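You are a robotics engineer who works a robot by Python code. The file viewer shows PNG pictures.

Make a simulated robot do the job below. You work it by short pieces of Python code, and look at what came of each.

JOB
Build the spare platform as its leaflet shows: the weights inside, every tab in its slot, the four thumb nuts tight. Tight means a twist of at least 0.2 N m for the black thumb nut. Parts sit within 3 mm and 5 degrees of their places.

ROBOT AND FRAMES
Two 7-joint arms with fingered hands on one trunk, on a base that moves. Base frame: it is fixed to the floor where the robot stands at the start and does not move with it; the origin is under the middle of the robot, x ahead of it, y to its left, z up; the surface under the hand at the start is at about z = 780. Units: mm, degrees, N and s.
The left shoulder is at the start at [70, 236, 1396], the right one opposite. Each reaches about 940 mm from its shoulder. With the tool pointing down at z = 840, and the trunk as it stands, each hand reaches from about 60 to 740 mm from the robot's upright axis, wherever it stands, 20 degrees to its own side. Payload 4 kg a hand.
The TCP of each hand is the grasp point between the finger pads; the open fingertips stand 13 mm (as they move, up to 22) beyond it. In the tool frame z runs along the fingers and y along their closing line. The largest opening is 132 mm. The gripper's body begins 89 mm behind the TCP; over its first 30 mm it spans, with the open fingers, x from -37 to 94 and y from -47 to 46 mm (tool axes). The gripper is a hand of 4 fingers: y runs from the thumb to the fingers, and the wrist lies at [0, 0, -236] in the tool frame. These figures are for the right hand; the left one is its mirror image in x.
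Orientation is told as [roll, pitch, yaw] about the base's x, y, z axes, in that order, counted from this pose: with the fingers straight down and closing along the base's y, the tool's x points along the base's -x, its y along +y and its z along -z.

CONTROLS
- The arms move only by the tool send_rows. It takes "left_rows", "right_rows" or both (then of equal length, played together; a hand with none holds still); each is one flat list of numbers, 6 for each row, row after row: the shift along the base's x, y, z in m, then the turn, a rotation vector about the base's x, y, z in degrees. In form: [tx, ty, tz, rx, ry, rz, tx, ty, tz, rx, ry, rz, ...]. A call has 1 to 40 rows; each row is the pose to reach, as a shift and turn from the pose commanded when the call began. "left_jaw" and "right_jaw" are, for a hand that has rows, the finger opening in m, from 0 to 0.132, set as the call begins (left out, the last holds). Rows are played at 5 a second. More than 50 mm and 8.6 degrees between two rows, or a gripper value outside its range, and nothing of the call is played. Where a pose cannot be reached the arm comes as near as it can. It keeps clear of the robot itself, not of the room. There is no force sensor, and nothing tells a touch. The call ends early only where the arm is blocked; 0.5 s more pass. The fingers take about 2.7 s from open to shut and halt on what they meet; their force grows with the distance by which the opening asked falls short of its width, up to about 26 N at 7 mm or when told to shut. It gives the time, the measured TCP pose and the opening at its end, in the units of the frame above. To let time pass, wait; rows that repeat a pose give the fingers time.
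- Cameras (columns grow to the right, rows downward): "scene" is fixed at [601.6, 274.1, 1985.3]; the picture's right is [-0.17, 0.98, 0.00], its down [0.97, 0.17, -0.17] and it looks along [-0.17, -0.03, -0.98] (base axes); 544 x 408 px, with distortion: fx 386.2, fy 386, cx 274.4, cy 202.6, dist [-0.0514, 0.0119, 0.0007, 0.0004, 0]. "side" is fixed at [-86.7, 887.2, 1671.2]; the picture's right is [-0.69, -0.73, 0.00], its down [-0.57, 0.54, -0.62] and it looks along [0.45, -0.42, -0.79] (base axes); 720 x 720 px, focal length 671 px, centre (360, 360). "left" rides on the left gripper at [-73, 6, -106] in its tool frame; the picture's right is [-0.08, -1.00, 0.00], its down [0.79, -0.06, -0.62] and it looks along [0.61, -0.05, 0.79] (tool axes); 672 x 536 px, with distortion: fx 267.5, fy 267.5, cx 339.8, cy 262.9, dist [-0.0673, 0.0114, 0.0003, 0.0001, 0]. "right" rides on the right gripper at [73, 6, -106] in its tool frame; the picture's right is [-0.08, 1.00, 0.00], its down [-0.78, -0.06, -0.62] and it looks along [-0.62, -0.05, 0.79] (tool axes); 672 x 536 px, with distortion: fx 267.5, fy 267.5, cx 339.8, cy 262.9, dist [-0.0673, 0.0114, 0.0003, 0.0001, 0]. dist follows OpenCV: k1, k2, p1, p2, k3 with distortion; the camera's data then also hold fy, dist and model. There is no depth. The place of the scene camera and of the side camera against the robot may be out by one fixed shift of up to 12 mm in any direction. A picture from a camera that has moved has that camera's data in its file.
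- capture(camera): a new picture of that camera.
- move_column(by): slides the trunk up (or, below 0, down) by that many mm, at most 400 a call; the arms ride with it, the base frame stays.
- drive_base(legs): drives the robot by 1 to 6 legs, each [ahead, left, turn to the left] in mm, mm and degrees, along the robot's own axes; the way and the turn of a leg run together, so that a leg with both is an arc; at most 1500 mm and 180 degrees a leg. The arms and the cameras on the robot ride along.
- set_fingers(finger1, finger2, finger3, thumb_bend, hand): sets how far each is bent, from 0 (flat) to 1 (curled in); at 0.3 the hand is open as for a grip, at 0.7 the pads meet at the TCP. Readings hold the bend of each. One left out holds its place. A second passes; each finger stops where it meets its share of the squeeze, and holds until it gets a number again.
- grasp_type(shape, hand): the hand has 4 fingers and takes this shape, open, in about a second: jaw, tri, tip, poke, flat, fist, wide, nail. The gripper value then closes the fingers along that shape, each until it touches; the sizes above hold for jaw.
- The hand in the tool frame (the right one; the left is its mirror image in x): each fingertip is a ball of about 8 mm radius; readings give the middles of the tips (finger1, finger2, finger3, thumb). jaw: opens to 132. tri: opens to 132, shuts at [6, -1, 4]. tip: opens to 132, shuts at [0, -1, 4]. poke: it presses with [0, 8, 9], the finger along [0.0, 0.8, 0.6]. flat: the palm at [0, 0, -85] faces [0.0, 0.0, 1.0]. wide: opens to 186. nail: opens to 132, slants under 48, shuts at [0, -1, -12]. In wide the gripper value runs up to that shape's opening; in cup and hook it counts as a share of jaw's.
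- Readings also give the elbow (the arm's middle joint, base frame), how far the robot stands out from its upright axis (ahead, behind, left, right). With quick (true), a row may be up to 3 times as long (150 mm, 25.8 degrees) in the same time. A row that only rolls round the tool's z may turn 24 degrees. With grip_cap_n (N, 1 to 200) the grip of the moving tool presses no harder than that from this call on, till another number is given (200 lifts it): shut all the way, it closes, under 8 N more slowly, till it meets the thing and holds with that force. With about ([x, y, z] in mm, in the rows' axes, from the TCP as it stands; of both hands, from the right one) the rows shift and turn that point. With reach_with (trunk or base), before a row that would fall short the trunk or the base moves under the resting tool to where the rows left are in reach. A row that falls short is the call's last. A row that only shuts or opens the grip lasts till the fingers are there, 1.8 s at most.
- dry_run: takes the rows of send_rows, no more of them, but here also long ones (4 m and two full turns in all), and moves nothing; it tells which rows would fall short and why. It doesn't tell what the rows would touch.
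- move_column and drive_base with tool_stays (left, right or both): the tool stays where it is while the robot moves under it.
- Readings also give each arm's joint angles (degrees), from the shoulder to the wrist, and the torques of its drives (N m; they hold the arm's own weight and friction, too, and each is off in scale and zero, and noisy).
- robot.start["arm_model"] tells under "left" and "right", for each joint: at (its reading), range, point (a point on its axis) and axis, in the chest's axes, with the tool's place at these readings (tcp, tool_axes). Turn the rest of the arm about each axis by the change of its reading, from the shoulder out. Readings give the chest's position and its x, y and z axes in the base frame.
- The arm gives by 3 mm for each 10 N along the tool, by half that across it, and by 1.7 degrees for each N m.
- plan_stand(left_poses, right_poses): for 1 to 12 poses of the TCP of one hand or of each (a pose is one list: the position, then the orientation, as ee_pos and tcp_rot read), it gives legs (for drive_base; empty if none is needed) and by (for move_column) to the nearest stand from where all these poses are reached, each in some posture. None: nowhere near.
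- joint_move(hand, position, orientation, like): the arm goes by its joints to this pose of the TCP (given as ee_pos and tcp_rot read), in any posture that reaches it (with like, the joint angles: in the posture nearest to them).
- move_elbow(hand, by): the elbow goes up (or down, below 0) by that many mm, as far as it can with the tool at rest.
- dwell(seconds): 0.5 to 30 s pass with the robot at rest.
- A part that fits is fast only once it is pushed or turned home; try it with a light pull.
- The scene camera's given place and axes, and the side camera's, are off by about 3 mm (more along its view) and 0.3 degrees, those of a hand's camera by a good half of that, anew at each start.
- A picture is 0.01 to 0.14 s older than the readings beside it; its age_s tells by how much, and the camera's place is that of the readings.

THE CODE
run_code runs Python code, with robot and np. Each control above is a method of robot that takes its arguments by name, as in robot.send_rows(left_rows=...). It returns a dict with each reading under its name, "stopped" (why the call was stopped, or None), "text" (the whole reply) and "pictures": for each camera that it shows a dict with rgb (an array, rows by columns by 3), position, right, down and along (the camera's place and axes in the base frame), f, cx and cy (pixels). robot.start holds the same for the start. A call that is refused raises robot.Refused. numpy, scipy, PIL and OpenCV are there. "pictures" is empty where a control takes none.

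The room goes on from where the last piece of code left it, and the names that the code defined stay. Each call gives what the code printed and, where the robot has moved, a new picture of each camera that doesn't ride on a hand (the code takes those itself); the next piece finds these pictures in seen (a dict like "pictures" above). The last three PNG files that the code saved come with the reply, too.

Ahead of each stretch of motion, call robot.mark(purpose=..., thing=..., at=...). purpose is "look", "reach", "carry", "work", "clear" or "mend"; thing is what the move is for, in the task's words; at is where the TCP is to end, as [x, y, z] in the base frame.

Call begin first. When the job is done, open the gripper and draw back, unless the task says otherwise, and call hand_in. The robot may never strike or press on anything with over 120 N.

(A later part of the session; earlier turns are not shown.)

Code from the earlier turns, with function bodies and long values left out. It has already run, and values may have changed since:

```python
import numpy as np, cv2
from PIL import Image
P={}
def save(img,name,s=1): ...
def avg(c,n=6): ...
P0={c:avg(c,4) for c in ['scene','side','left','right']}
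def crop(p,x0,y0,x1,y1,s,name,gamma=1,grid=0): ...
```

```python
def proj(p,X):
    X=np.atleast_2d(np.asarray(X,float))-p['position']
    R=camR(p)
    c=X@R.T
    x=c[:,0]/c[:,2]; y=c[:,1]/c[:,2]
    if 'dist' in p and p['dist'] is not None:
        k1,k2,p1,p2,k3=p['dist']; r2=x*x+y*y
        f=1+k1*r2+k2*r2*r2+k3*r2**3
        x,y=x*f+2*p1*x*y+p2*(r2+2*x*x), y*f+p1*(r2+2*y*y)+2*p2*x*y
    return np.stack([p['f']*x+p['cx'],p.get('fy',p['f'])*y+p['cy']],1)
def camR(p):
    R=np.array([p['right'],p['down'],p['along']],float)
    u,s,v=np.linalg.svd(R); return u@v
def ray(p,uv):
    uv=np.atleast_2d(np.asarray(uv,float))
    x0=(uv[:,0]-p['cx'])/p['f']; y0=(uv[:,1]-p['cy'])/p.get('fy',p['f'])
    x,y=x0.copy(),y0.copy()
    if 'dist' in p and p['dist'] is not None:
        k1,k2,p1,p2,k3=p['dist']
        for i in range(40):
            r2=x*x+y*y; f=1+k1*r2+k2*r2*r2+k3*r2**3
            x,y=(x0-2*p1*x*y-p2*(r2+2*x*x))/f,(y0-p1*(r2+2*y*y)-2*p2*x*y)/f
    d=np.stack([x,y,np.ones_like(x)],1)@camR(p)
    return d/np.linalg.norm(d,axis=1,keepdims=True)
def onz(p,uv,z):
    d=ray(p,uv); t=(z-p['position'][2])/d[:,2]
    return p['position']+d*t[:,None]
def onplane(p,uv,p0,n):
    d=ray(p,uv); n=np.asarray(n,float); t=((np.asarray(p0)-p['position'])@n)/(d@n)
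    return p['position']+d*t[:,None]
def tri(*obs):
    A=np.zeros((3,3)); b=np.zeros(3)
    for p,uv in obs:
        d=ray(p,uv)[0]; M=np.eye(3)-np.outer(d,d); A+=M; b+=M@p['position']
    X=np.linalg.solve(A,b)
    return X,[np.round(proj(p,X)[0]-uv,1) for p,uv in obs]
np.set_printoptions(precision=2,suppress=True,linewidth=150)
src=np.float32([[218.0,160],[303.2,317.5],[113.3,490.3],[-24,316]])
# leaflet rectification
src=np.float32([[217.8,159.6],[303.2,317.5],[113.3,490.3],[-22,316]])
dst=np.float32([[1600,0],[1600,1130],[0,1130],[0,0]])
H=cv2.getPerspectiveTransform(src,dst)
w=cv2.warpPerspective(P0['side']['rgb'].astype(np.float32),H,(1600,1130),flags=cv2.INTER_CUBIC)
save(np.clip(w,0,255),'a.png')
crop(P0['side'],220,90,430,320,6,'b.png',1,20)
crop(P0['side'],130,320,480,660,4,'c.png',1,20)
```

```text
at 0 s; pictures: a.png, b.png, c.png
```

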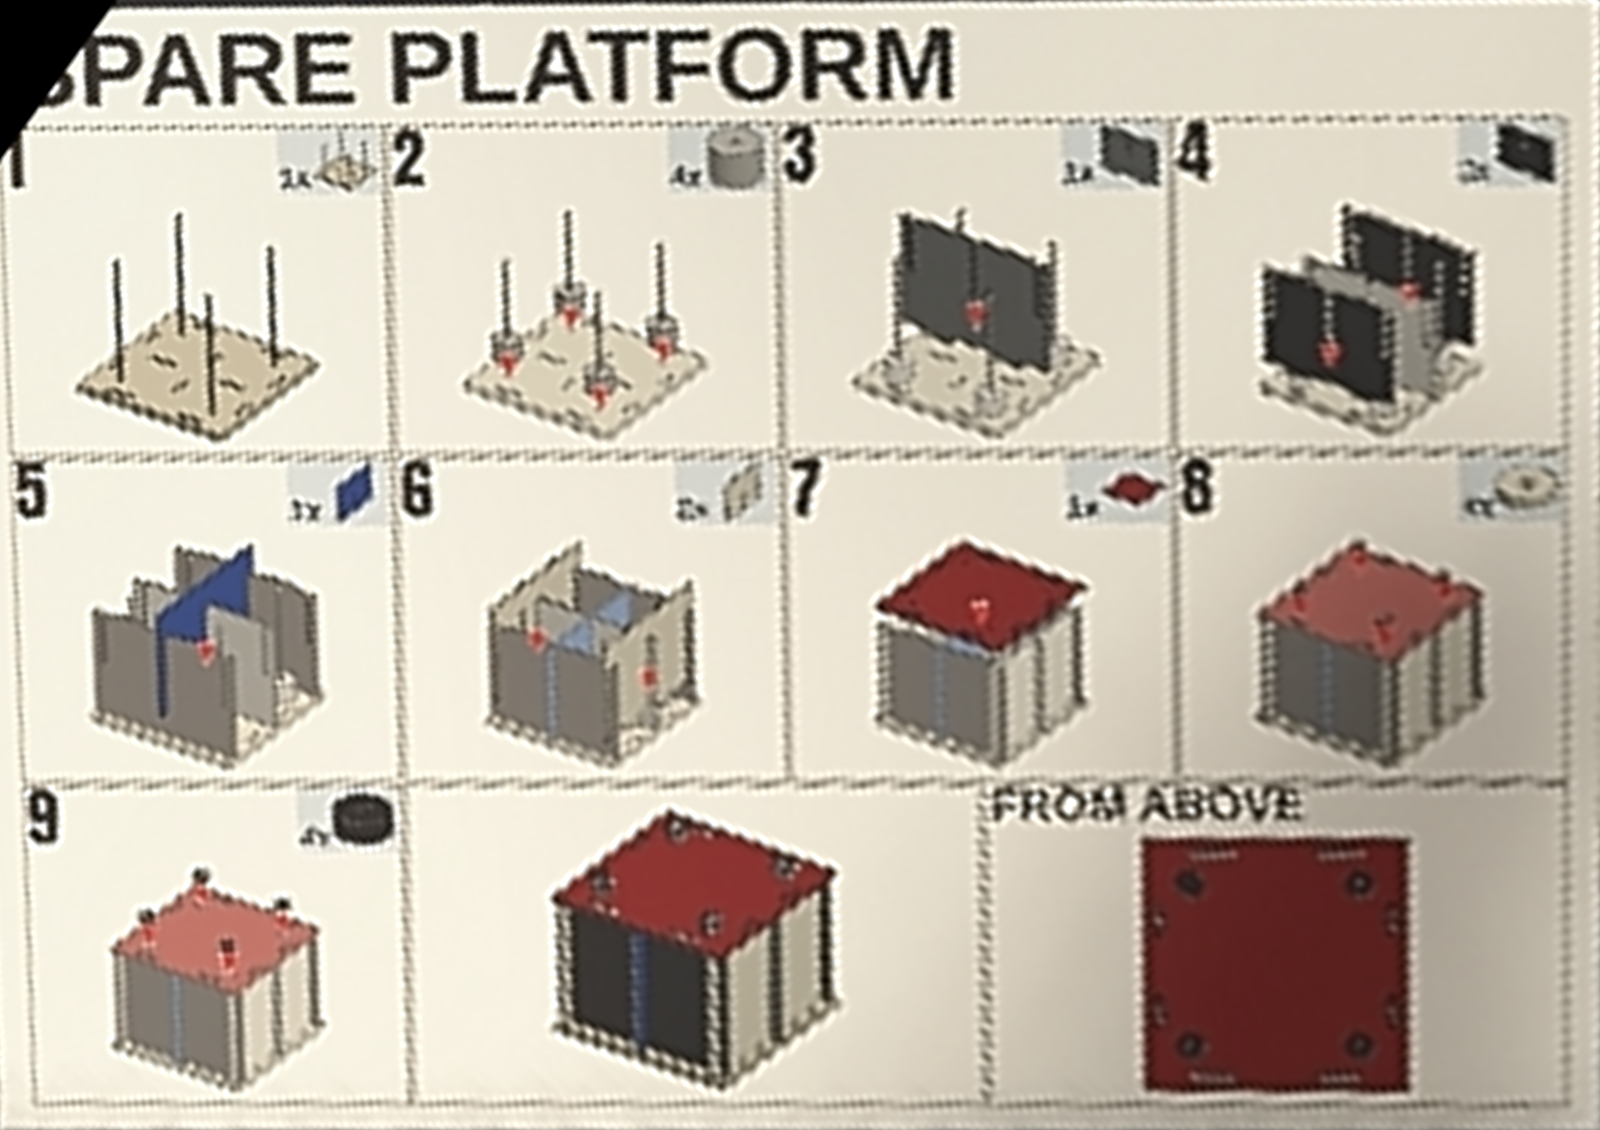

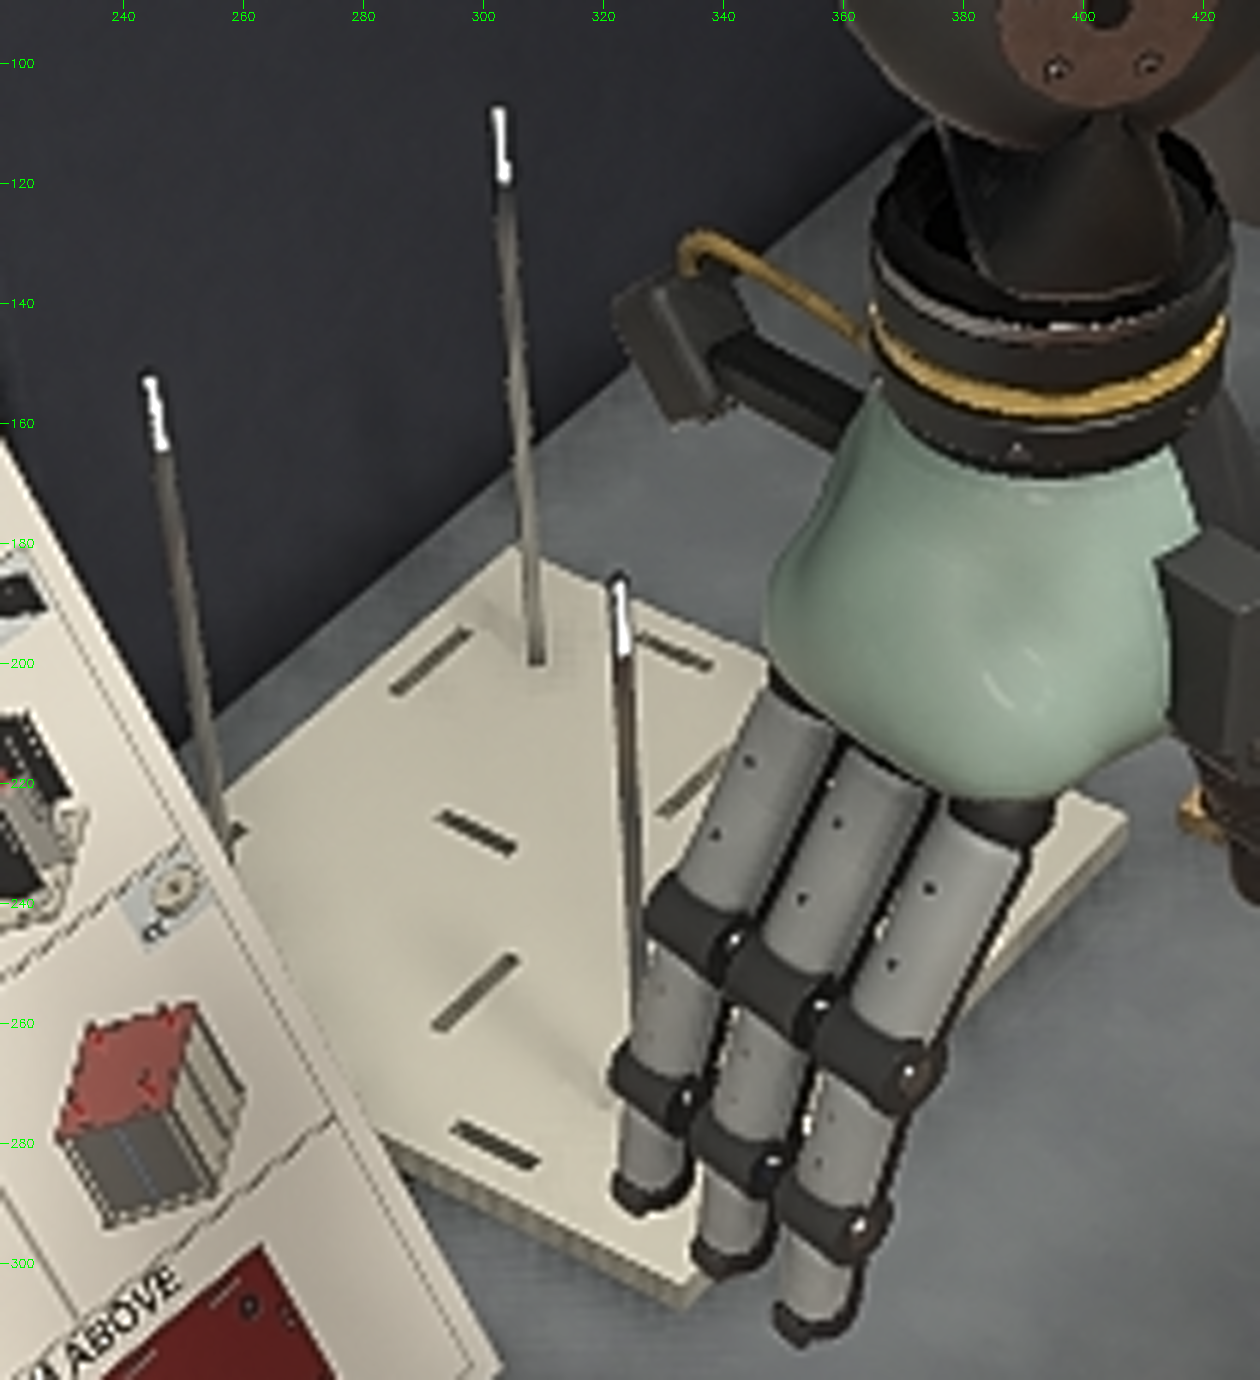

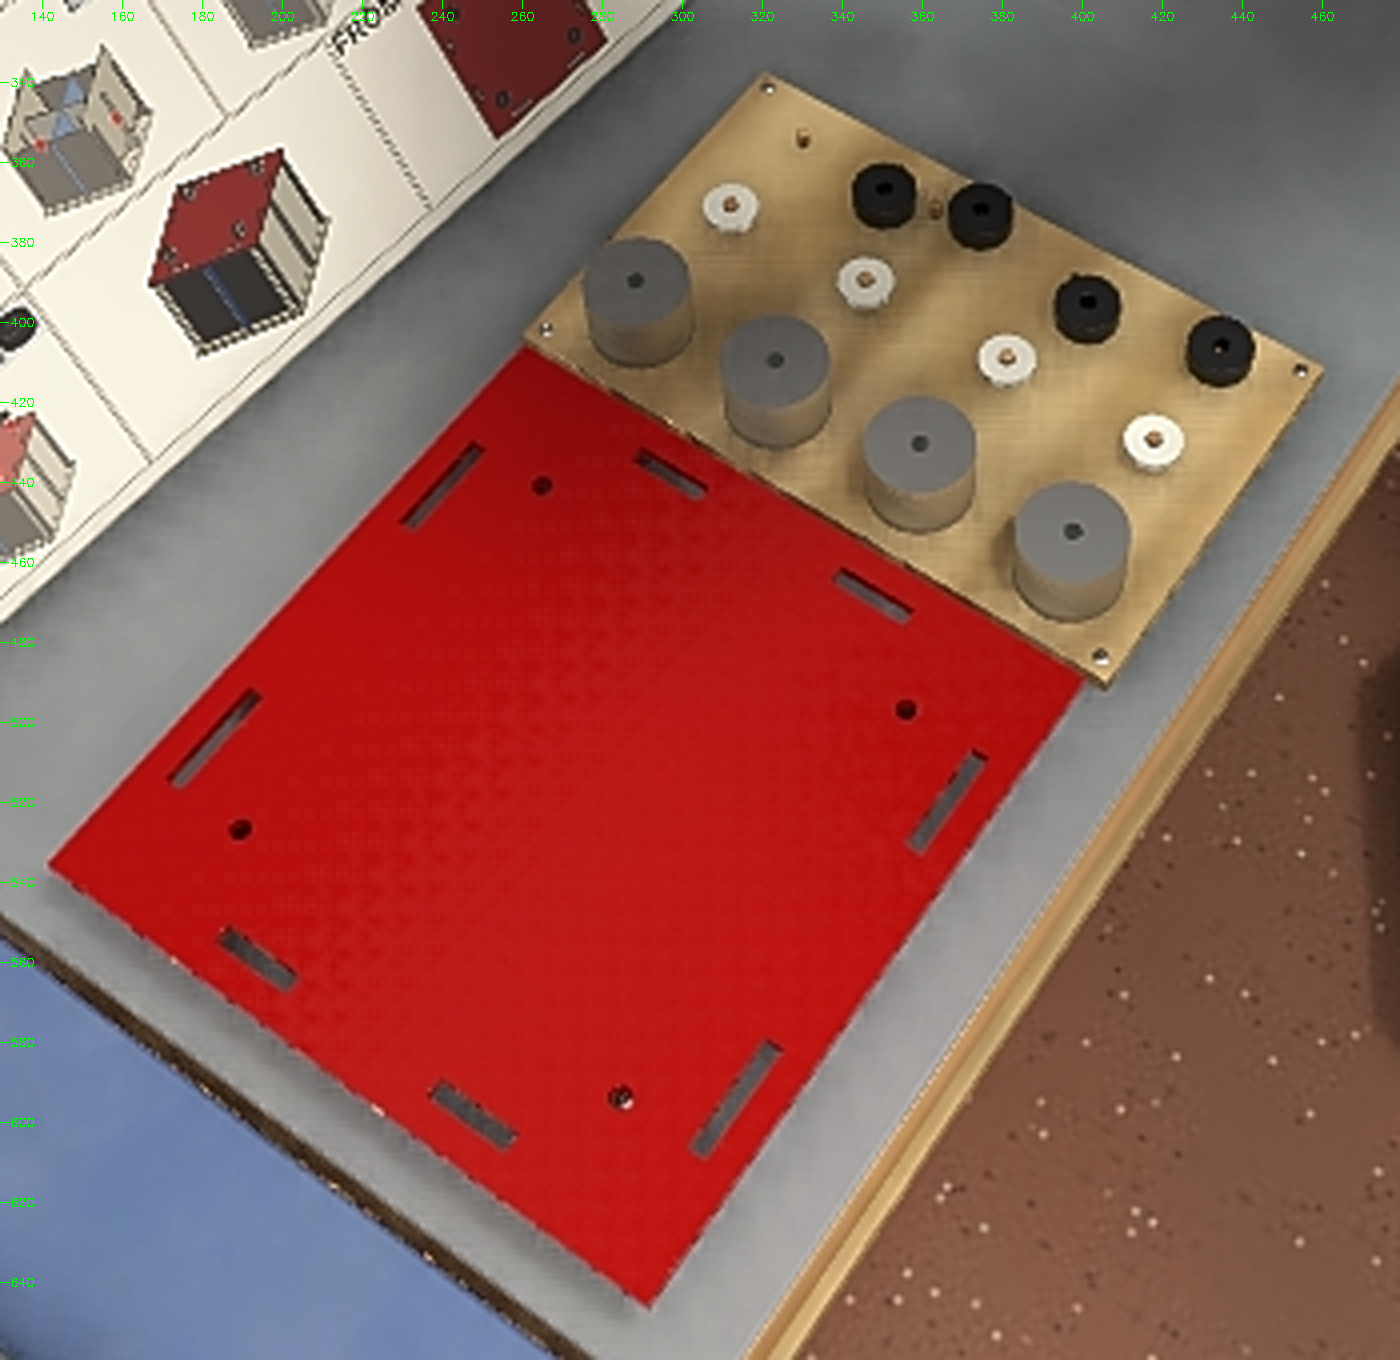

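```python
def cp(x0,y0,s): return lambda X,Y: np.array([x0+X/s-.5,y0+Y/s-.5])
sb=cp(90,130,5); sc=cp(310,130,6); da=cp(400,20,5); db=cp(220,90,6); dc=cp(130,320,4); h2=cp(0,0,2)
S,D,L,Rr=P0['scene'],P0['side'],P0['left'],P0['right']
def show(name,*obs):
    X,res=tri(*obs); print(name,X,*res); return X
show('base c near-right',(S,sb(690,626)),(D,db(1128,818)),(Rr,h2(751,357)))
show('base c near-left',(S,sb(1099,604)),(D,db(682,1288)),(Rr,h2(1044,281)))
show('base c far-right',(S,sb(703,1051)),(D,db(512,546)),(Rr,h2(798,562)))
show('rodtop FR',(S,sb(744,1028)),(D,db(499,108)),(Rr,h2(888,679)))
show('rodtop FL',(S,sb(1071,1008)),(D,db(150,378)))
show('rodtop NL',(S,sb(1049,681)),(D,db(619,580)))
show('rodtop NR',(S,sb(734,696)),(Rr,h2(870,528)))
show('rodbot FR',(S,sb(778,964)),(D,db(537,662)),(Rr,h2(832,523)))
for n,a,b,c in [('w1',(365,199),(1073,531),(612,358)),('w2',(376,324),(920,443),(592,267)),('w3',(388,450),(775,360),(567,159)),('w4',(401,580),(636,281),(538,28)),
  ('wa1',(242,215),(1154,439),(689,338)),('wa2',(252,338),(1007,357),(677,248)),('wa3',(263,463),(865,279),(662,141)),('wa4',(275,590),(731,204),(644,12)),
  ('n1',(148,216),(1221,345),(754,330)),('n2',(178,314),(1088,302),(733,260)),('n3',(158,430),(981,208),(747,162)),('n4',(190,501),(884,188),(721,95)),
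  ('lid hole FR',(576,515),(542,486),(405,119)),('lid hole FL',(884,499),(240,829),(182,174)),('lid FR',(497,611),(524,347),(450,9)),('lid FL',(978,583),(48,864),(77,107)),
  ('tray NR',(99,163),(1324,370),(781,362))]:
    show(n,(S,sc(*a)),(D,dc(*b)),(L,h2(*c)))
    show('   fixed only',(S,sc(*a)),(D,dc(*b)))
```

```text
base c near-right [581.47 126.64 806.8 ] [0.1 0.1] [1.6 0.8] [0.6 1.7]
base c near-left [528.57 367.87 804.32] [-0.3  1.2] [1.8 0.7] [ 1.9 -0.5]
base c far-right [824.51 181.08 806.16] [-0.   0.3] [1.6 1.7] [0.6 1.6]
rodtop FR [ 772.13  214.64 1006.96] [-0.   0.2] [1.4 2.8] [0.5 3.2]
rodtop FL [ 735.18  371.34 1012.54] [0.6 0.7] [1.4 0.1]
rodtop NL [ 581.73  334.97 1011.35] [0.6 0.7] [ 1.4 -0. ]
rodtop NR [ 615.34  178.66 1001.93] [-0.2  0.1] [ 0.4 -0.3]
rodbot FR [769.21 215.22 807.21] [-0.2  0.8] [2.3 1.6] [1.2 1.4]
w1 [233.85 509.92 828.78] [-0.5  2.2] [0.3 0.3] [-0.4  4.6]
   fixed only [230.3  511.05 835.47] [0.5 0.6] [ 1.7 -0.1]
w2 [298.21 524.09 830.53] [-0.4  2. ] [ 0.7 -0.3] [-0.9  4.5]
   fixed only [294.75 525.33 835.18] [0.5 0.6] [ 1.7 -0.1]
w3 [361.36 538.58 832.49] [-0.2  1.7] [ 1.2 -0.6] [-1.2  4.1]
   fixed only [358.42 539.86 835.33] [0.6 0.6] [ 1.7 -0. ]
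w4 [424.56 553.11 833.15] [-0.3  1.2] [ 1.6 -0.6] [-2.2  3. ]
   fixed only [422.49 554.73 835.12] [0.5 0.6] [ 1.5 -0. ]
wa1 [247.72 451.95 811.49] [-0.2  2.1] [0.  0.3] [0.3 4.4]
   fixed only [244.35 452.46 816.94] [0.5 0.6] [ 1.7 -0.1]
wa2 [311.6  466.27 813.68] [0.  1.8] [ 0.4 -0.3] [-0.   4.2]
   fixed only [308.49 466.72 816.93] [0.5 0.6] [ 1.6 -0.1]
wa3 [374.85 480.94 815.79] [0.2 1.4] [ 1.  -0.6] [-0.5  3.5]
   fixed only [372.53 481.52 817.25] [0.6 0.7] [ 1.7 -0. ]
wa4 [437.51 495.41 817.56] [0.1 1. ] [ 1.3 -0.6] [-1.1  2.5]
   fixed only [436.03 496.26 818.15] [0.5 0.6] [ 1.5 -0. ]
n1 [258.23 403.59 814.17] [-0.   2.3] [0.1 0.3] [0.3 4.7]
   fixed only [254.68 404.11 819.68] [0.6 0.8] [ 1.9 -0.1]
n2 [306.99 426.63 816.26] [0.1 2. ] [ 0.4 -0.2] [0.1 4.5]
   fixed only [303.67 427.02 819.86] [0.6 0.7] [ 1.9 -0.1]
n3 [367.69 425.61 818.09] [0.4 1.5] [ 0.5 -0.4] [0.3 3.7]
   fixed only [365.34 425.52 819.52] [0.5 0.6] [ 1.6 -0.1]
n4 [401.11 446.79 819.14] [0.3 1.4] [ 0.8 -0.6] [-0.2  3.7]
   fixed only [398.92 447.   819.91] [0.5 0.7] [ 1.6 -0. ]
lid hole FR [377.62 636.12 831.52] [-0.6  1.6] [ 1.7 -0.3] [-2.3  3.6]
   fixed only [374.75 637.82 836.08] [0.6 0.6] [ 1.7 -0. ]
lid hole FL [342.62 791.91 827.91] [-1.  2.] [2.1 0.6] [-2.7  3.7]
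   fixed only [339.23 792.6  836.37] [0.6 0.5] [ 1.9 -0. ]
lid FR [431.14 602.48 830.08] [-0.6  1.1] [ 1.7 -0.3] [-3.3  2.3]
   fixed only [429.09 604.55 833.45] [0.4 0.5] [1.3 0. ]
lid FL [376.46 844.94 825.46] [-1.   1.9] [2.6 0.9] [-3.9  3. ]
   fixed only [373.19 845.31 834.55] [0.7 0.5] [ 2. -0.]
tray NR [229.2  374.88 798.19] [-0.2  2.2] [-0.3  0.6] [0.4 4.5]
   fixed only [225.74 375.59 804.71] [0.4 0.6] [ 1.6 -0.1]
at 0 s; pictures: none, as the robot has not moved
```

```python
from scipy.ndimage import map_coordinates, gaussian_filter
from scipy.optimize import least_squares
from scipy.spatial.transform import Rotation as Rot
def gray(p,w=(.3,.5,.2)): return np.asarray(p['rgb'],float)@np.array(w)
def blob(p,uv,r,dark=True,w=(.3,.5,.2),it=4,ry=None,ang=0):
    g=gray(p,w); uv=np.array(uv,float); ry=ry or r
    n=int(max(r,ry)*4)+1
    xs=np.arange(-n,n+1)/4; X,Y=np.meshgrid(xs,xs)
    c,s=np.cos(ang),np.sin(ang); rr=np.hypot((X*c+Y*s)/r,(-X*s+Y*c)/ry)
    for i in range(it):
        v=map_coordinates(g,[uv[1]+Y,uv[0]+X],order=1,mode='nearest')
        ring=(rr>0.85)&(rr<=1)
        A=np.stack([np.ones(ring.sum()),X[ring],Y[ring]],1); co=np.linalg.lstsq(A,v[ring],rcond=None)[0]
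        d=(co[0]+co[1]*X+co[2]*Y-v)*(1 if dark else -1)
        d[rr>1]=0; m=d.max(); wgt=np.clip((d-0.25*m)/(0.5*m),0,1)
        uv=uv+np.array([(wgt*X).sum(),(wgt*Y).sum()])/wgt.sum()
    return uv
def overlay(p,box,s,name,pts=(),segs=(),gamma=1,grid=20,labels=None):
    x0,y0,x1,y1=box
    a=crop(p,x0,y0,x1,y1,s,name,gamma,grid)
    f=lambda q:(int(round((q[0]-x0+.5)*s*16-8)),int(round((q[1]-y0+.5)*s*16-8)))
    for sg in segs:
        sg=np.asarray(sg)
        if np.abs(sg).max()>5000: continue
        for i in range(len(sg)-1): cv2.line(a,f(sg[i]),f(sg[i+1]),(0,255,255),1,cv2.LINE_AA,4)
    for i,q in enumerate(pts):
        if np.abs(q).max()>5000: continue
        cv2.circle(a,f(q),32,(255,0,255),-1,cv2.LINE_AA,4)
        if labels: cv2.putText(a,str(labels[i]),(f(q)[0]//16+4,f(q)[1]//16-4),0,.4,(255,255,0),1)
    Image.fromarray(a).save(name); return a
crop(Rr,360,120,540,350,6,'a.png',1,20)
crop(Rr,550,0,672,130,8,'b.png',.8,20)
crop(Rr,10,0,380,290,4,'c.png',.6,20)
```

```text
at 0 s; pictures: a.png, b.png, c.png
```

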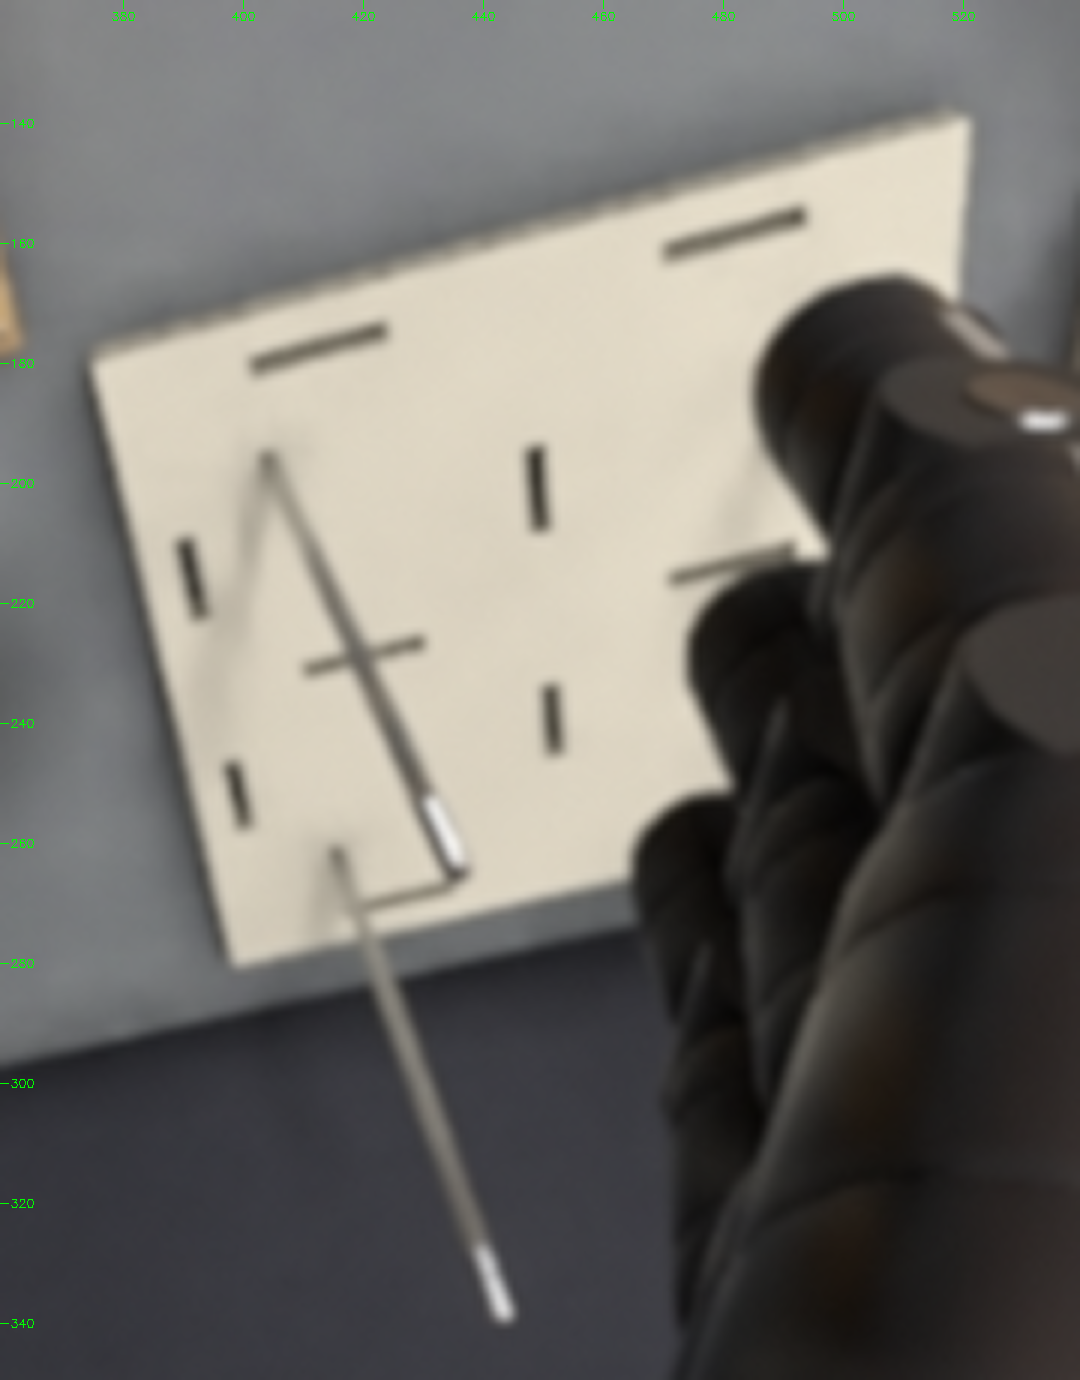

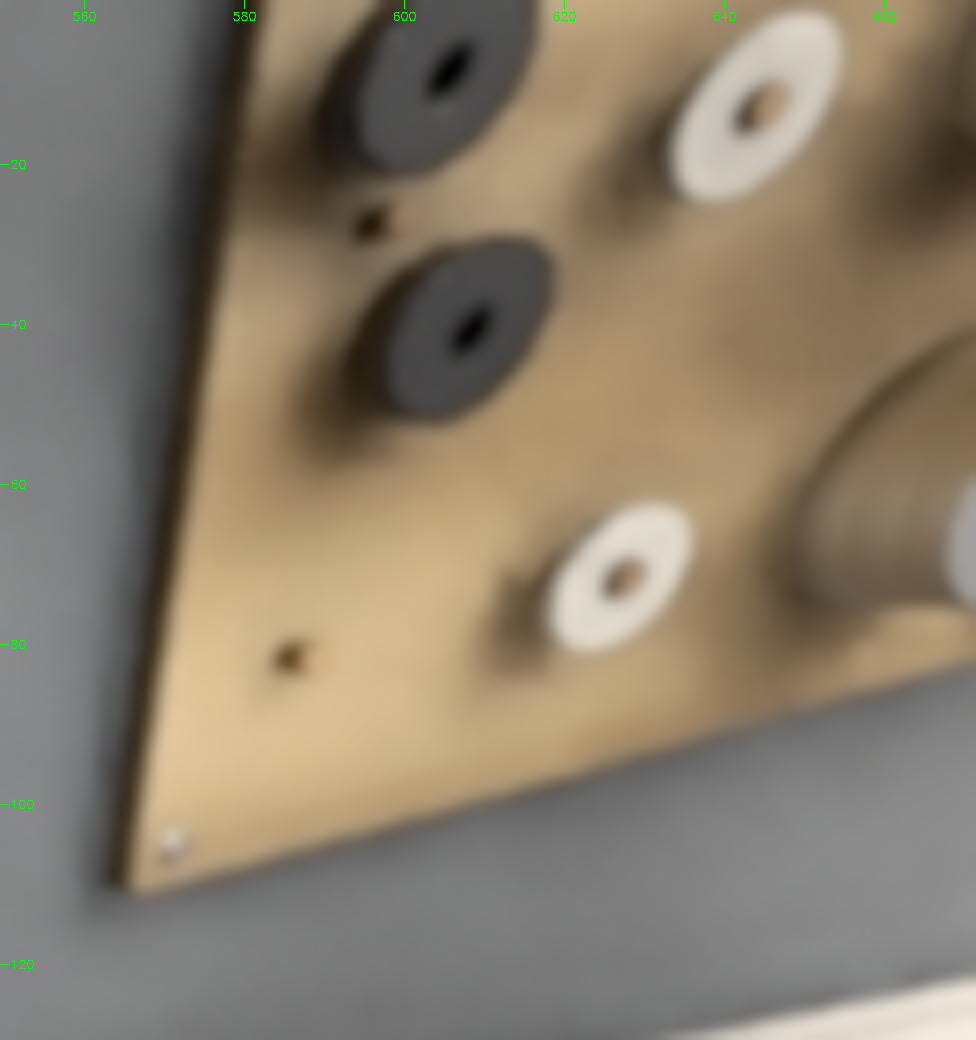

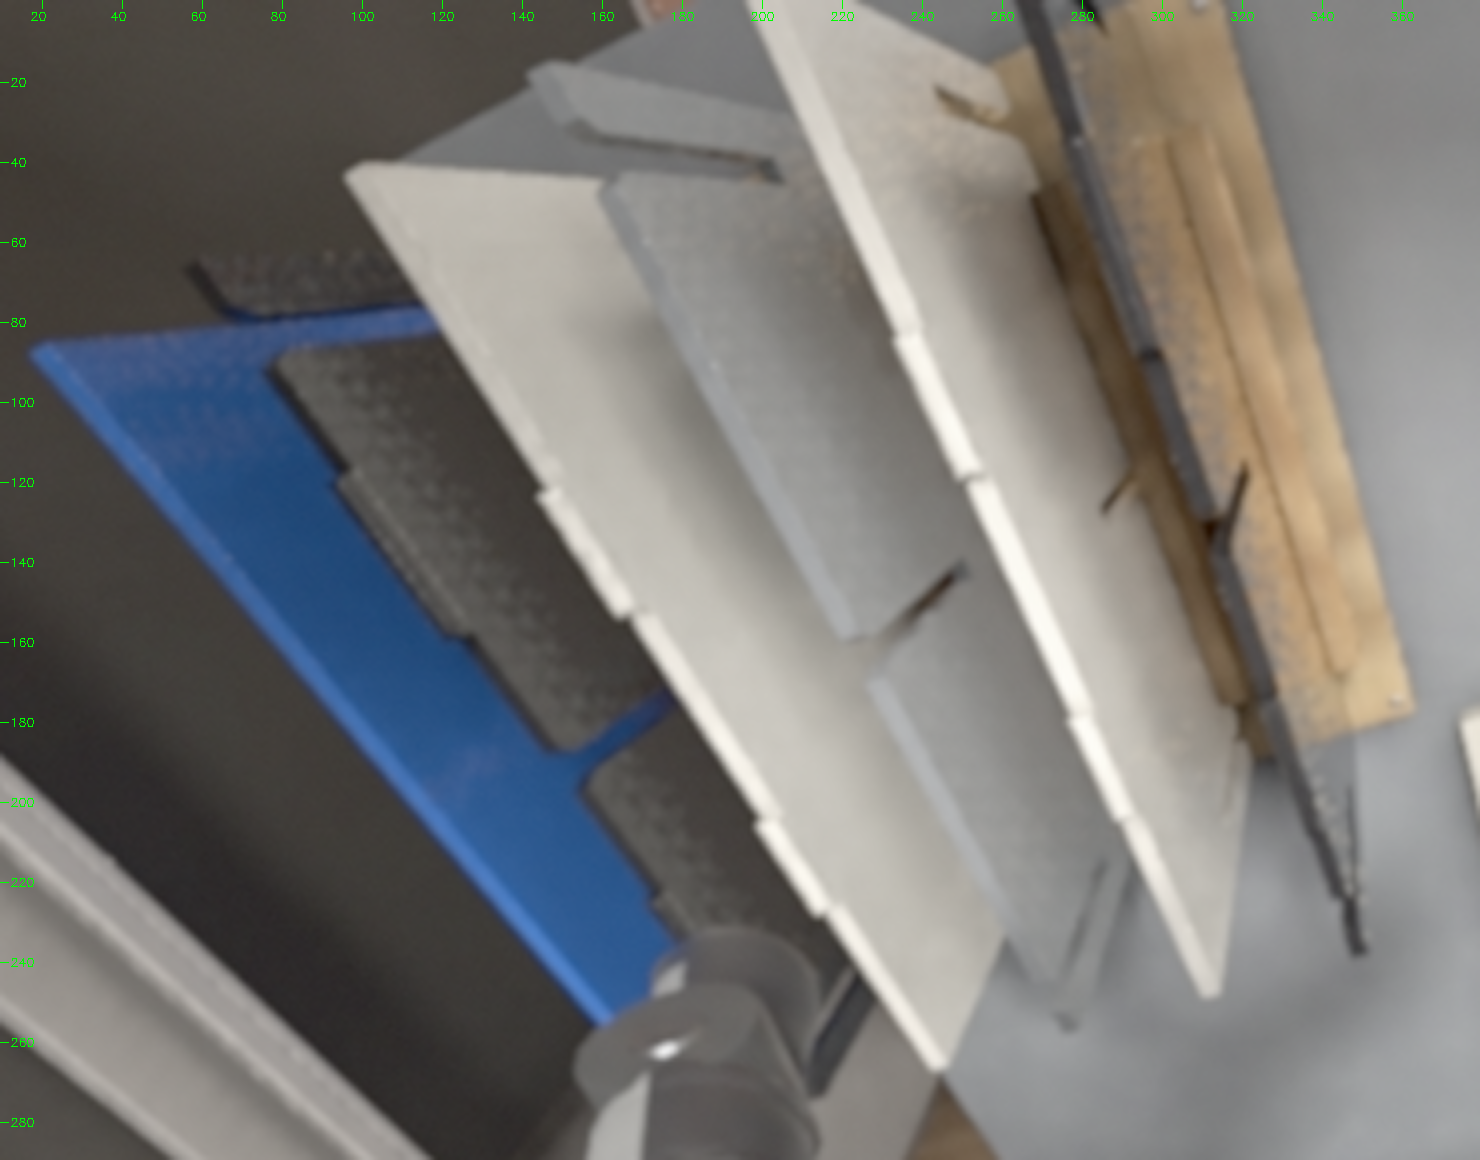

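```python
PIC={}
def reg(name,p,cam): p['cam']=cam; p['name']=name; PIC[name]=p; return p
reg('S0',S,'scene');reg('D0',D,'side');reg('L0',L,'left');reg('R0',Rr,'right')
OBS=[]  # (point name, pic name, uv, sigma)
def ob(pt,p,uv,sig=0.3): OBS.append((pt,p['name'],np.array(uv,float),sig))
CAL={c:np.zeros(6) for c in['scene','side','left','right']}; CAL['shift']=np.zeros(3); PN={}
def cor(p,cal=None,pn=None):
    cal=CAL if cal is None else cal; pn=PN if pn is None else pn
    q=dict(p); R=camR(p); c=cal[p['cam']].copy()
    pos=np.array(p['position'],float)
    if p['cam'] in('scene','side'): pos=pos+cal['shift']
    elif p.get('name') in pn: c=c+pn[p['name']]
    q['position']=pos+c[:3]@R
    R2=Rot.from_rotvec(np.radians(c[3:])).as_matrix().T@R
    q['right'],q['down'],q['along']=R2
    return q
ra=cp(360,120,6); rb=cp(550,0,8); rc=cp(10,0,4)
# base slots: name (ia,ib): L=long (along b), S=short
sl_scene={'Lnr':(797,644),'Lnl':(995,634),'Snr':(718,757),'Snm':(900,747),'Snl':(1083,738),'Lmr':(805,828),'Lml':(1005,819),'Sfr':(725,910),'Sfm':(908,900),'Sfl':(1092,891),'Lfr':(812,1018)}
for k,v in sl_scene.items():
    uv=blob(S,sb(*v),9.5 if k[0]=='L' else 3.2,ry=3.2 if k[0]=='L' else 8,ang=-.04); ob(k,S,uv,.15)
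for k,(v,an,r) in {'Lfr':((430,662),-.68,12),'Sfr':((675,653),.42,9),'Sfm':((477,833),.47,10),'Lml':((476,992),-.72,13),'Snl':((495,1146),.47,10.5)}.items():
    ob(k,D,blob(D,db(*v),r,ry=3.5,ang=an),.2)
for k,(v,an,r) in {'Lnr':((318,349),-.27,16),'Lnl':((735,234),-.27,16),'Snr':((192,579),1.35,11),'Sfr':((238,794),1.35,9),'Snm':((538,488),1.5,11),'Sfm':((553,719),1.5,10)}.items():
    ob(k,Rr,blob(Rr,ra(*v),r,ry=4,ang=an),.25)
for n,a,b,c in [('w1',(365,199),(1073,531),(612,358)),('w2',(376,324),(920,443),(592,267)),('w3',(388,450),(775,360),(567,159)),('w4',(401,580),(636,281),(538,28)),
  ('n1',(148,216),(1221,345),(754,330)),('n2',(178,314),(1088,302),(733,260)),('n3',(158,430),(981,208),(747,162)),('n4',(190,501),(884,188),(721,95)),
  ('lhFR',(576,515),(542,486),(405,119)),('lhFL',(884,499),(240,829),(182,174))]:
    w=(1,0,0) if n[0]=='l' else (.3,.5,.2)
    ob(n,S,blob(S,sc(*a),2.6,w=w),.2); ob(n,D,blob(D,dc(*b),4.2,w=w),.2 if n[0]!='n' else .5); ob(n,L,blob(L,h2(*c),5.5,w=w),.3)
ob('n3',Rr,blob(Rr,rb(449,69),6),.4); ob('n4',Rr,blob(Rr,rb(471,329),6),.4)
ob('lhNL',S,blob(S,sc(844,195),2.6),.2); ob('lhNL',D,dc(621,1098),.4)
ob('lhNR',D,blob(D,dc(906,709),4.2,w=(1,0,0)),.2); ob('lhNR',L,blob(L,h2(493,364),5),.3)
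for n,a,b,c in [('wa1',(242,215),(1154,439),(689,338)),('wa2',(252,338),(1007,357),(677,248)),('wa3',(263,463),(865,279),(662,141)),('wa4',(275,590),(731,204),(644,12))]:
    ob(n,S,sc(*a),.3); ob(n,D,dc(*b),.5); ob(n,L,h2(*c),.5)
ob('wa3',Rr,rb(762,105),.7); ob('wa4',Rr,rb(625,577),.7)
for n,a,b,c in [('tNR',(110,176),(1301,371),(773,356))]:
    ob(n,S,sc(*a),.4); ob(n,D,dc(*b),.4); ob(n,L,h2(*c),.5)
ob('tFR',S,sc(148,655),.4); ob('tFR',D,dc(768,88),.4); ob('tFR',Rr,rb(172,843),.5)
ob('rkN',S,sb(639,212),.6); ob('rkN',D,da(682,1265),.4); ob('rkN',L,h2(1220,271),.6); ob('rkN',Rr,rc(1200,2),.8)
ob('cNR',S,sb(690,626),.3);ob('cNR',D,db(1128,818),.4);ob('cNR',Rr,ra(90,362),.5)
ob('cNL',S,sb(1099,604),.3);ob('cNL',D,db(682,1286),.4);ob('cNL',Rr,ra(972,119),.5)
ob('cFR',S,sb(703,1051),.3);ob('cFR',D,db(512,546),.4);ob('cFR',Rr,ra(230,968),.5)
ob('tFRr',S,sb(744,1029),.4);ob('tFRr',D,db(499,105),.4);ob('tFRr',Rr,ra(507,1317),.5)
ob('tNRr',S,sb(734,696),.4);ob('tNRr',Rr,ra(458,873),.5)
ob('tFLr',S,sb(1071,1008),.4);ob('tFLr',D,db(149,375),.4)
ob('tNLr',S,sb(1049,681),.4);ob('tNLr',D,db(619,577),.4)
# rack corners
ob('w1f',D,da(243,488),.6);ob('w1f',Rr,rc(1210,990),.7);ob('w1f',S,sb(453,596),.5)
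ob('w2f',D,da(368,371),.6);ob('w2f',Rr,rc(938,1064),.7);ob('w2f',S,sb(267,603),.5)
ob('w2n',D,da(1005,582),.6);ob('w2n',Rr,rc(355,172),.7)
ob('bn',D,da(1104,458),.6);ob('bn',Rr,rc(42,349),.7);ob('bn',S,sb(98,148),.5)
PT={}
from scipy.sparse import lil_matrix
def BA(extra=None,verbose=True,pnsig=(.35,.08)):
    names=sorted({o[0] for o in OBS}); pics=sorted({o[1] for o in OBS}); hp=[k for k in pics if PIC[k]['cam'] in('left','right')]
    for n in names:
        if n not in PT: PT[n]=tri(*[(cor(PIC[o[1]]),o[2]) for o in OBS if o[0]==n])[0]
    cams=['scene','side','left','right']
    x0=np.concatenate([CAL[c] for c in cams]+[CAL['shift']]+[PN.get(k,np.zeros(6)) for k in hp]+[PT[n] for n in names])
    idx={n:i for i,n in enumerate(names)}
    byp={k:([idx[o[0]] for o in OBS if o[1]==k],np.array([o[2] for o in OBS if o[1]==k]),np.array([o[3] for o in OBS if o[1]==k])) for k in pics}
    def unpack(x):
        cal={c:x[6*i:6*i+6] for i,c in enumerate(cams)}; cal['shift']=x[24:27]
        pn={k:x[27+6*i:33+6*i] for i,k in enumerate(hp)}
        return cal,pn,x[27+6*len(hp):].reshape(-1,3)
    def f(x):
        cal,pn,X=unpack(x); r=[]
        for k in pics:
            ii,uv,sg=byp[k]; r.append(((proj(cor(PIC[k],cal,pn),X[ii])-uv)/sg[:,None]).ravel())
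        for c in cams: r.append(cal[c]/(np.array([2,2,4,.2,.2,.2]) if c in('scene','side') else np.array([1.2,1.2,2,.13,.13,.13])))
        r.append(cal['shift']/6)
        for k in hp: r.append(pn[k]/np.array([pnsig[0]]*3+[pnsig[1]]*3))
        if extra: r.append(np.ravel(extra({n:X[i] for n,i in idx.items()})))
        return np.concatenate(r)
    s=least_squares(f,x0,loss='soft_l1',f_scale=2,x_scale='jac')
    cal,pn,X=unpack(s.x); CAL.update({k:v.copy() for k,v in cal.items()}); PN.update(pn)
    for n,i in idx.items(): PT[n]=X[i].copy()
    cov=np.linalg.inv(s.jac.T@s.jac); sd=np.sqrt(np.diag(cov)); cs,ps,Xs=unpack(sd)
    if verbose:
        print('cost',s.cost,len(s.fun))
        for c in CAL: print(c,CAL[c],'+-',cs[c])
        for o in OBS:
            e=proj(cor(PIC[o[1]]),PT[o[0]])[0]-o[2]
            if np.abs(e).max()>2.5*o[3]: print('  big',o[0],o[1],e)
    return {n:Xs[i] for n,i in idx.items()}
def lvl(X):
    r=[]
    for g,s in [([k for k in X if k[0] in 'LS' and len(k)==3]+['cNR','cNL','cFR'],.2),(['w1','w2','w3','w4'],.2),(['wa1','wa2','wa3','wa4'],.3),(['n2','n3','n4'],.3),(['lhFR','lhFL','lhNL','lhNR'],.3),(['tFRr','tNRr','tFLr','tNLr'],.3),(['tNR','tFR'],.3)]:
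        z=np.array([X[k][2] for k in g]); r+=list((z-z.mean())/s)
    return r
# points seen once need a start
for k in sl_scene: PT[k]=onz(S,[o[2] for o in OBS if o[0]==k][0],805)[0]
sd=BA(lvl)
for k in PT: print(k,PT[k],sd[k])
```

```text
cost 27.74909138950796 296
scene [ 0.65  0.2   1.89 -0.19 -0.1   0.08] +- [1.84 1.81 2.99 0.12 0.11 0.09]
side [ 0.15 -0.33  2.43 -0.18  0.11 -0.05] +- [1.73 1.88 3.04 0.09 0.09 0.09]
left [-1.    0.83 -0.76 -0.07  0.05  0.01] +- [1.17 1.17 1.36 0.12 0.1  0.1 ]
right [-0.96  0.1   1.92 -0.04 -0.01  0.03] +- [1.18 1.07 1.46 0.1  0.1  0.1 ]
shift [ 3.24  1.05 -8.09] +- [2.59 2.41 3.1 ]
Lnr [588.16 192.31 793.25] [1.52 1.28 2.21]
Lnl [561.26 309.93 793.29] [1.46 1.3  2.21]
Snr [661.89 157.74 793.23] [1.69 1.35 2.21]
Snm [637.71 264.78 793.25] [1.61 1.27 2.21]
Snl [613.69 372.14 793.2 ] [1.58 1.29 2.21]
Lmr [695.16 216.5  793.25] [1.78 1.35 2.22]
Lml [668.44 333.68 793.28] [1.68 1.29 2.21]
Sfr [750.19 178.12 793.25] [1.91 1.37 2.22]
Sfm [725.21 284.82 793.25] [1.81 1.3  2.21]
Sfl [700.35 391.81 793.25] [1.77 1.4  2.22]
Lfr [801.77 241.62 793.28] [2.03 1.36 2.22]
bn [ 396.3  -215.39  980.89] [1.48 2.65 2.33]
cFR [831.68 180.06 793.24] [2.21 1.51 2.22]
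cNL [532.46 369.22 793.25] [1.48 1.33 2.21]
cNR [587.84 125.46 793.2 ] [1.6  1.46 2.21]
lhFL [344.39 793.97 819.4 ] [1.5  2.14 2.11]
lhFR [380.13 638.03 819.31] [1.4  1.68 2.1 ]
lhNL [188.75 758.31 819.33] [1.67 2.02 2.13]
lhNR [224.29 602.73 819.34] [1.52 1.61 2.1 ]
n1 [259.36 403.4  803.66] [1.44 1.31 2.32]
n2 [308.49 426.63 803.17] [1.37 1.31 2.11]
n3 [369.89 425.45 803.16] [1.33 1.29 2.1 ]
n4 [403.7  446.51 803.15] [1.34 1.31 2.11]
rkN [339.02  42.71 788.41] [1.44 1.68 2.41]
tFLr [741.39 370.73 998.03] [1.88 1.44 1.71]
tFR [484.54 438.43 788.41] [1.46 1.41 2.23]
tFRr [777.33 215.08 998.09] [1.97 1.36 1.71]
tNLr [586.77 334.55 997.98] [1.6  1.36 1.7 ]
tNR [235.85 381.89 788.4 ] [1.5  1.38 2.24]
tNRr [621.74 179.97 998.06] [1.59 1.27 1.71]
w1 [234.8  510.66 818.52] [1.46 1.42 2.06]
w1f [596.56  27.46 980.47] [1.77 1.65 2.18]
w2 [299.54 525.27 818.47] [1.39 1.43 2.05]
w2f [618.61 -67.06 979.43] [1.96 2.05 2.34]
w2n [ 375.22 -120.91  982.38] [1.42 2.38 2.5 ]
w3 [363.66 539.74 818.47] [1.35 1.45 2.05]
w4 [428.04 554.57 818.46] [1.37 1.49 2.06]
wa1 [248.96 452.36 800.98] [1.5  1.41 2.16]
wa2 [313.28 466.66 800.99] [1.42 1.41 2.16]
wa3 [377.17 481.4  801.03] [1.37 1.4  2.15]
wa4 [441.16 495.88 801.04] [1.4  1.42 2.16]
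at 0 s; pictures: none, as the robot has not moved
```

```python
R0m=np.diag([-1.,1,-1])
def rpy2R(r): return Rot.from_euler('xyz',r,degrees=True).as_matrix()@R0m
def R2rpy(R): return Rot.from_matrix(R@R0m).as_euler('xyz',degrees=True)
def Rz(a): return Rot.from_euler('z',a,degrees=True).as_matrix()
def rv(v): return Rot.from_rotvec(np.radians(v)).as_matrix()
YAW=12.8; RT=Rz(YAW); A_,B_,Z_=RT.T
def T(X): return np.asarray(X)@RT   # base -> table axes (a,b,z)
def W(x): return np.asarray(x,float)@RT.T
Sc,Dc,Lc,Rc=[cor(p) for p in(S,D,L,Rr)]
for k in PT: print(k,T(PT[k]))
print('table edge near',T(onz(Sc,[sb(600,130),sb(1150,105),sc(900,92)],780)))
print('table far/right',T(onz(Sc,[sb(157,1139),sb(165,157),sb(1240,1087)],780)))
print('leaflet bottom',T(onz(Dc,[[303.2,317.5],[113.3,490.3]],782)))
print('leaflet top',T(tri((Sc,sc(187,1157)),(Dc,np.array([217.8,159.6])))[0]))
print('column foot',T(tri((Sc,np.array([268.,120])),(Dc,np.array([607.,562])))[0]))
r=robot.capture(camera='left'); print({k:v for k,v in r.items() if k not in('pictures','text')})
crop(S,170,0,320,170,6,'a.png',.7,20)
crop(D,460,380,720,680,4,'b.png',.8,20)
crop(L,0,0,420,230,3.5 if 0 else 4,'c.png',.8,20)
```

```text
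Lnr [616.16  57.23 793.25]
Lnl [615.97 177.88 793.29]
Snr [680.39   7.18 793.23]
Snm [680.52 116.92 793.25]
Snl [680.89 226.93 793.2 ]
Lmr [725.85  57.11 793.25]
Lml [725.75 177.29 793.28]
Sfr [771.01   7.49 793.25]
Sfm [770.29 117.08 793.25]
Sfl [769.75 226.91 793.25]
Lfr [835.37  57.99 793.28]
bn [ 338.73 -297.84  980.89]
cFR [850.9   -8.67 793.24]
cNL [601.03 242.08 793.25]
cNR [601.02  -7.89 793.2 ]
lhFL [511.74 697.94 819.4 ]
lhFR [512.04 537.95 819.31]
lhNL [352.07 697.65 819.33]
lhNR [352.25 538.06 819.34]
n1 [342.29 335.92 803.66]
n2 [395.34 347.69 803.17]
n3 [454.96 332.93 803.16]
n4 [492.59 345.98 803.15]
rkN [340.06 -33.46 788.41]
tFLr [805.1  197.26 998.03]
tFR [569.64 320.18 788.41]
tFRr [805.66  37.51 998.09]
tNLr [646.31 196.24 997.98]
tNR [314.6  320.15 788.4 ]
tNRr [646.16  37.75 998.06]
w1 [342.1  445.95 818.52]
w1f [ 587.82 -105.39  980.47]
w2 [408.47 445.85 818.47]
w2f [ 588.38 -202.44  979.43]
w2n [ 339.11 -201.04  982.38]
w3 [474.2  445.76 818.47]
w4 [540.27 445.95 818.46]
wa1 [343.   385.96 800.98]
wa2 [408.88 385.66 800.99]
wa3 [474.45 385.88 801.03]
wa4 [540.06 385.82 801.04]
table edge near [[281.73 -57.98 780.  ]
 [283.11 296.37 780.  ]
 [285.07 755.14 780.  ]]
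table far/right [[ 890.49 -338.12  780.  ]
 [ 284.4  -340.59  780.  ]
 [ 889.94  308.28  780.  ]]
leaflet bottom [[632.01 289.8  782.  ]
 [659.38 709.36 782.  ]]
leaflet top [ 781.69  280.99 1042.  ]
column foot [-26.59 138.48 274.46]
{'stopped': None, 'taken': ''}
at 0 s; pictures: a.png, b.png, c.png
```

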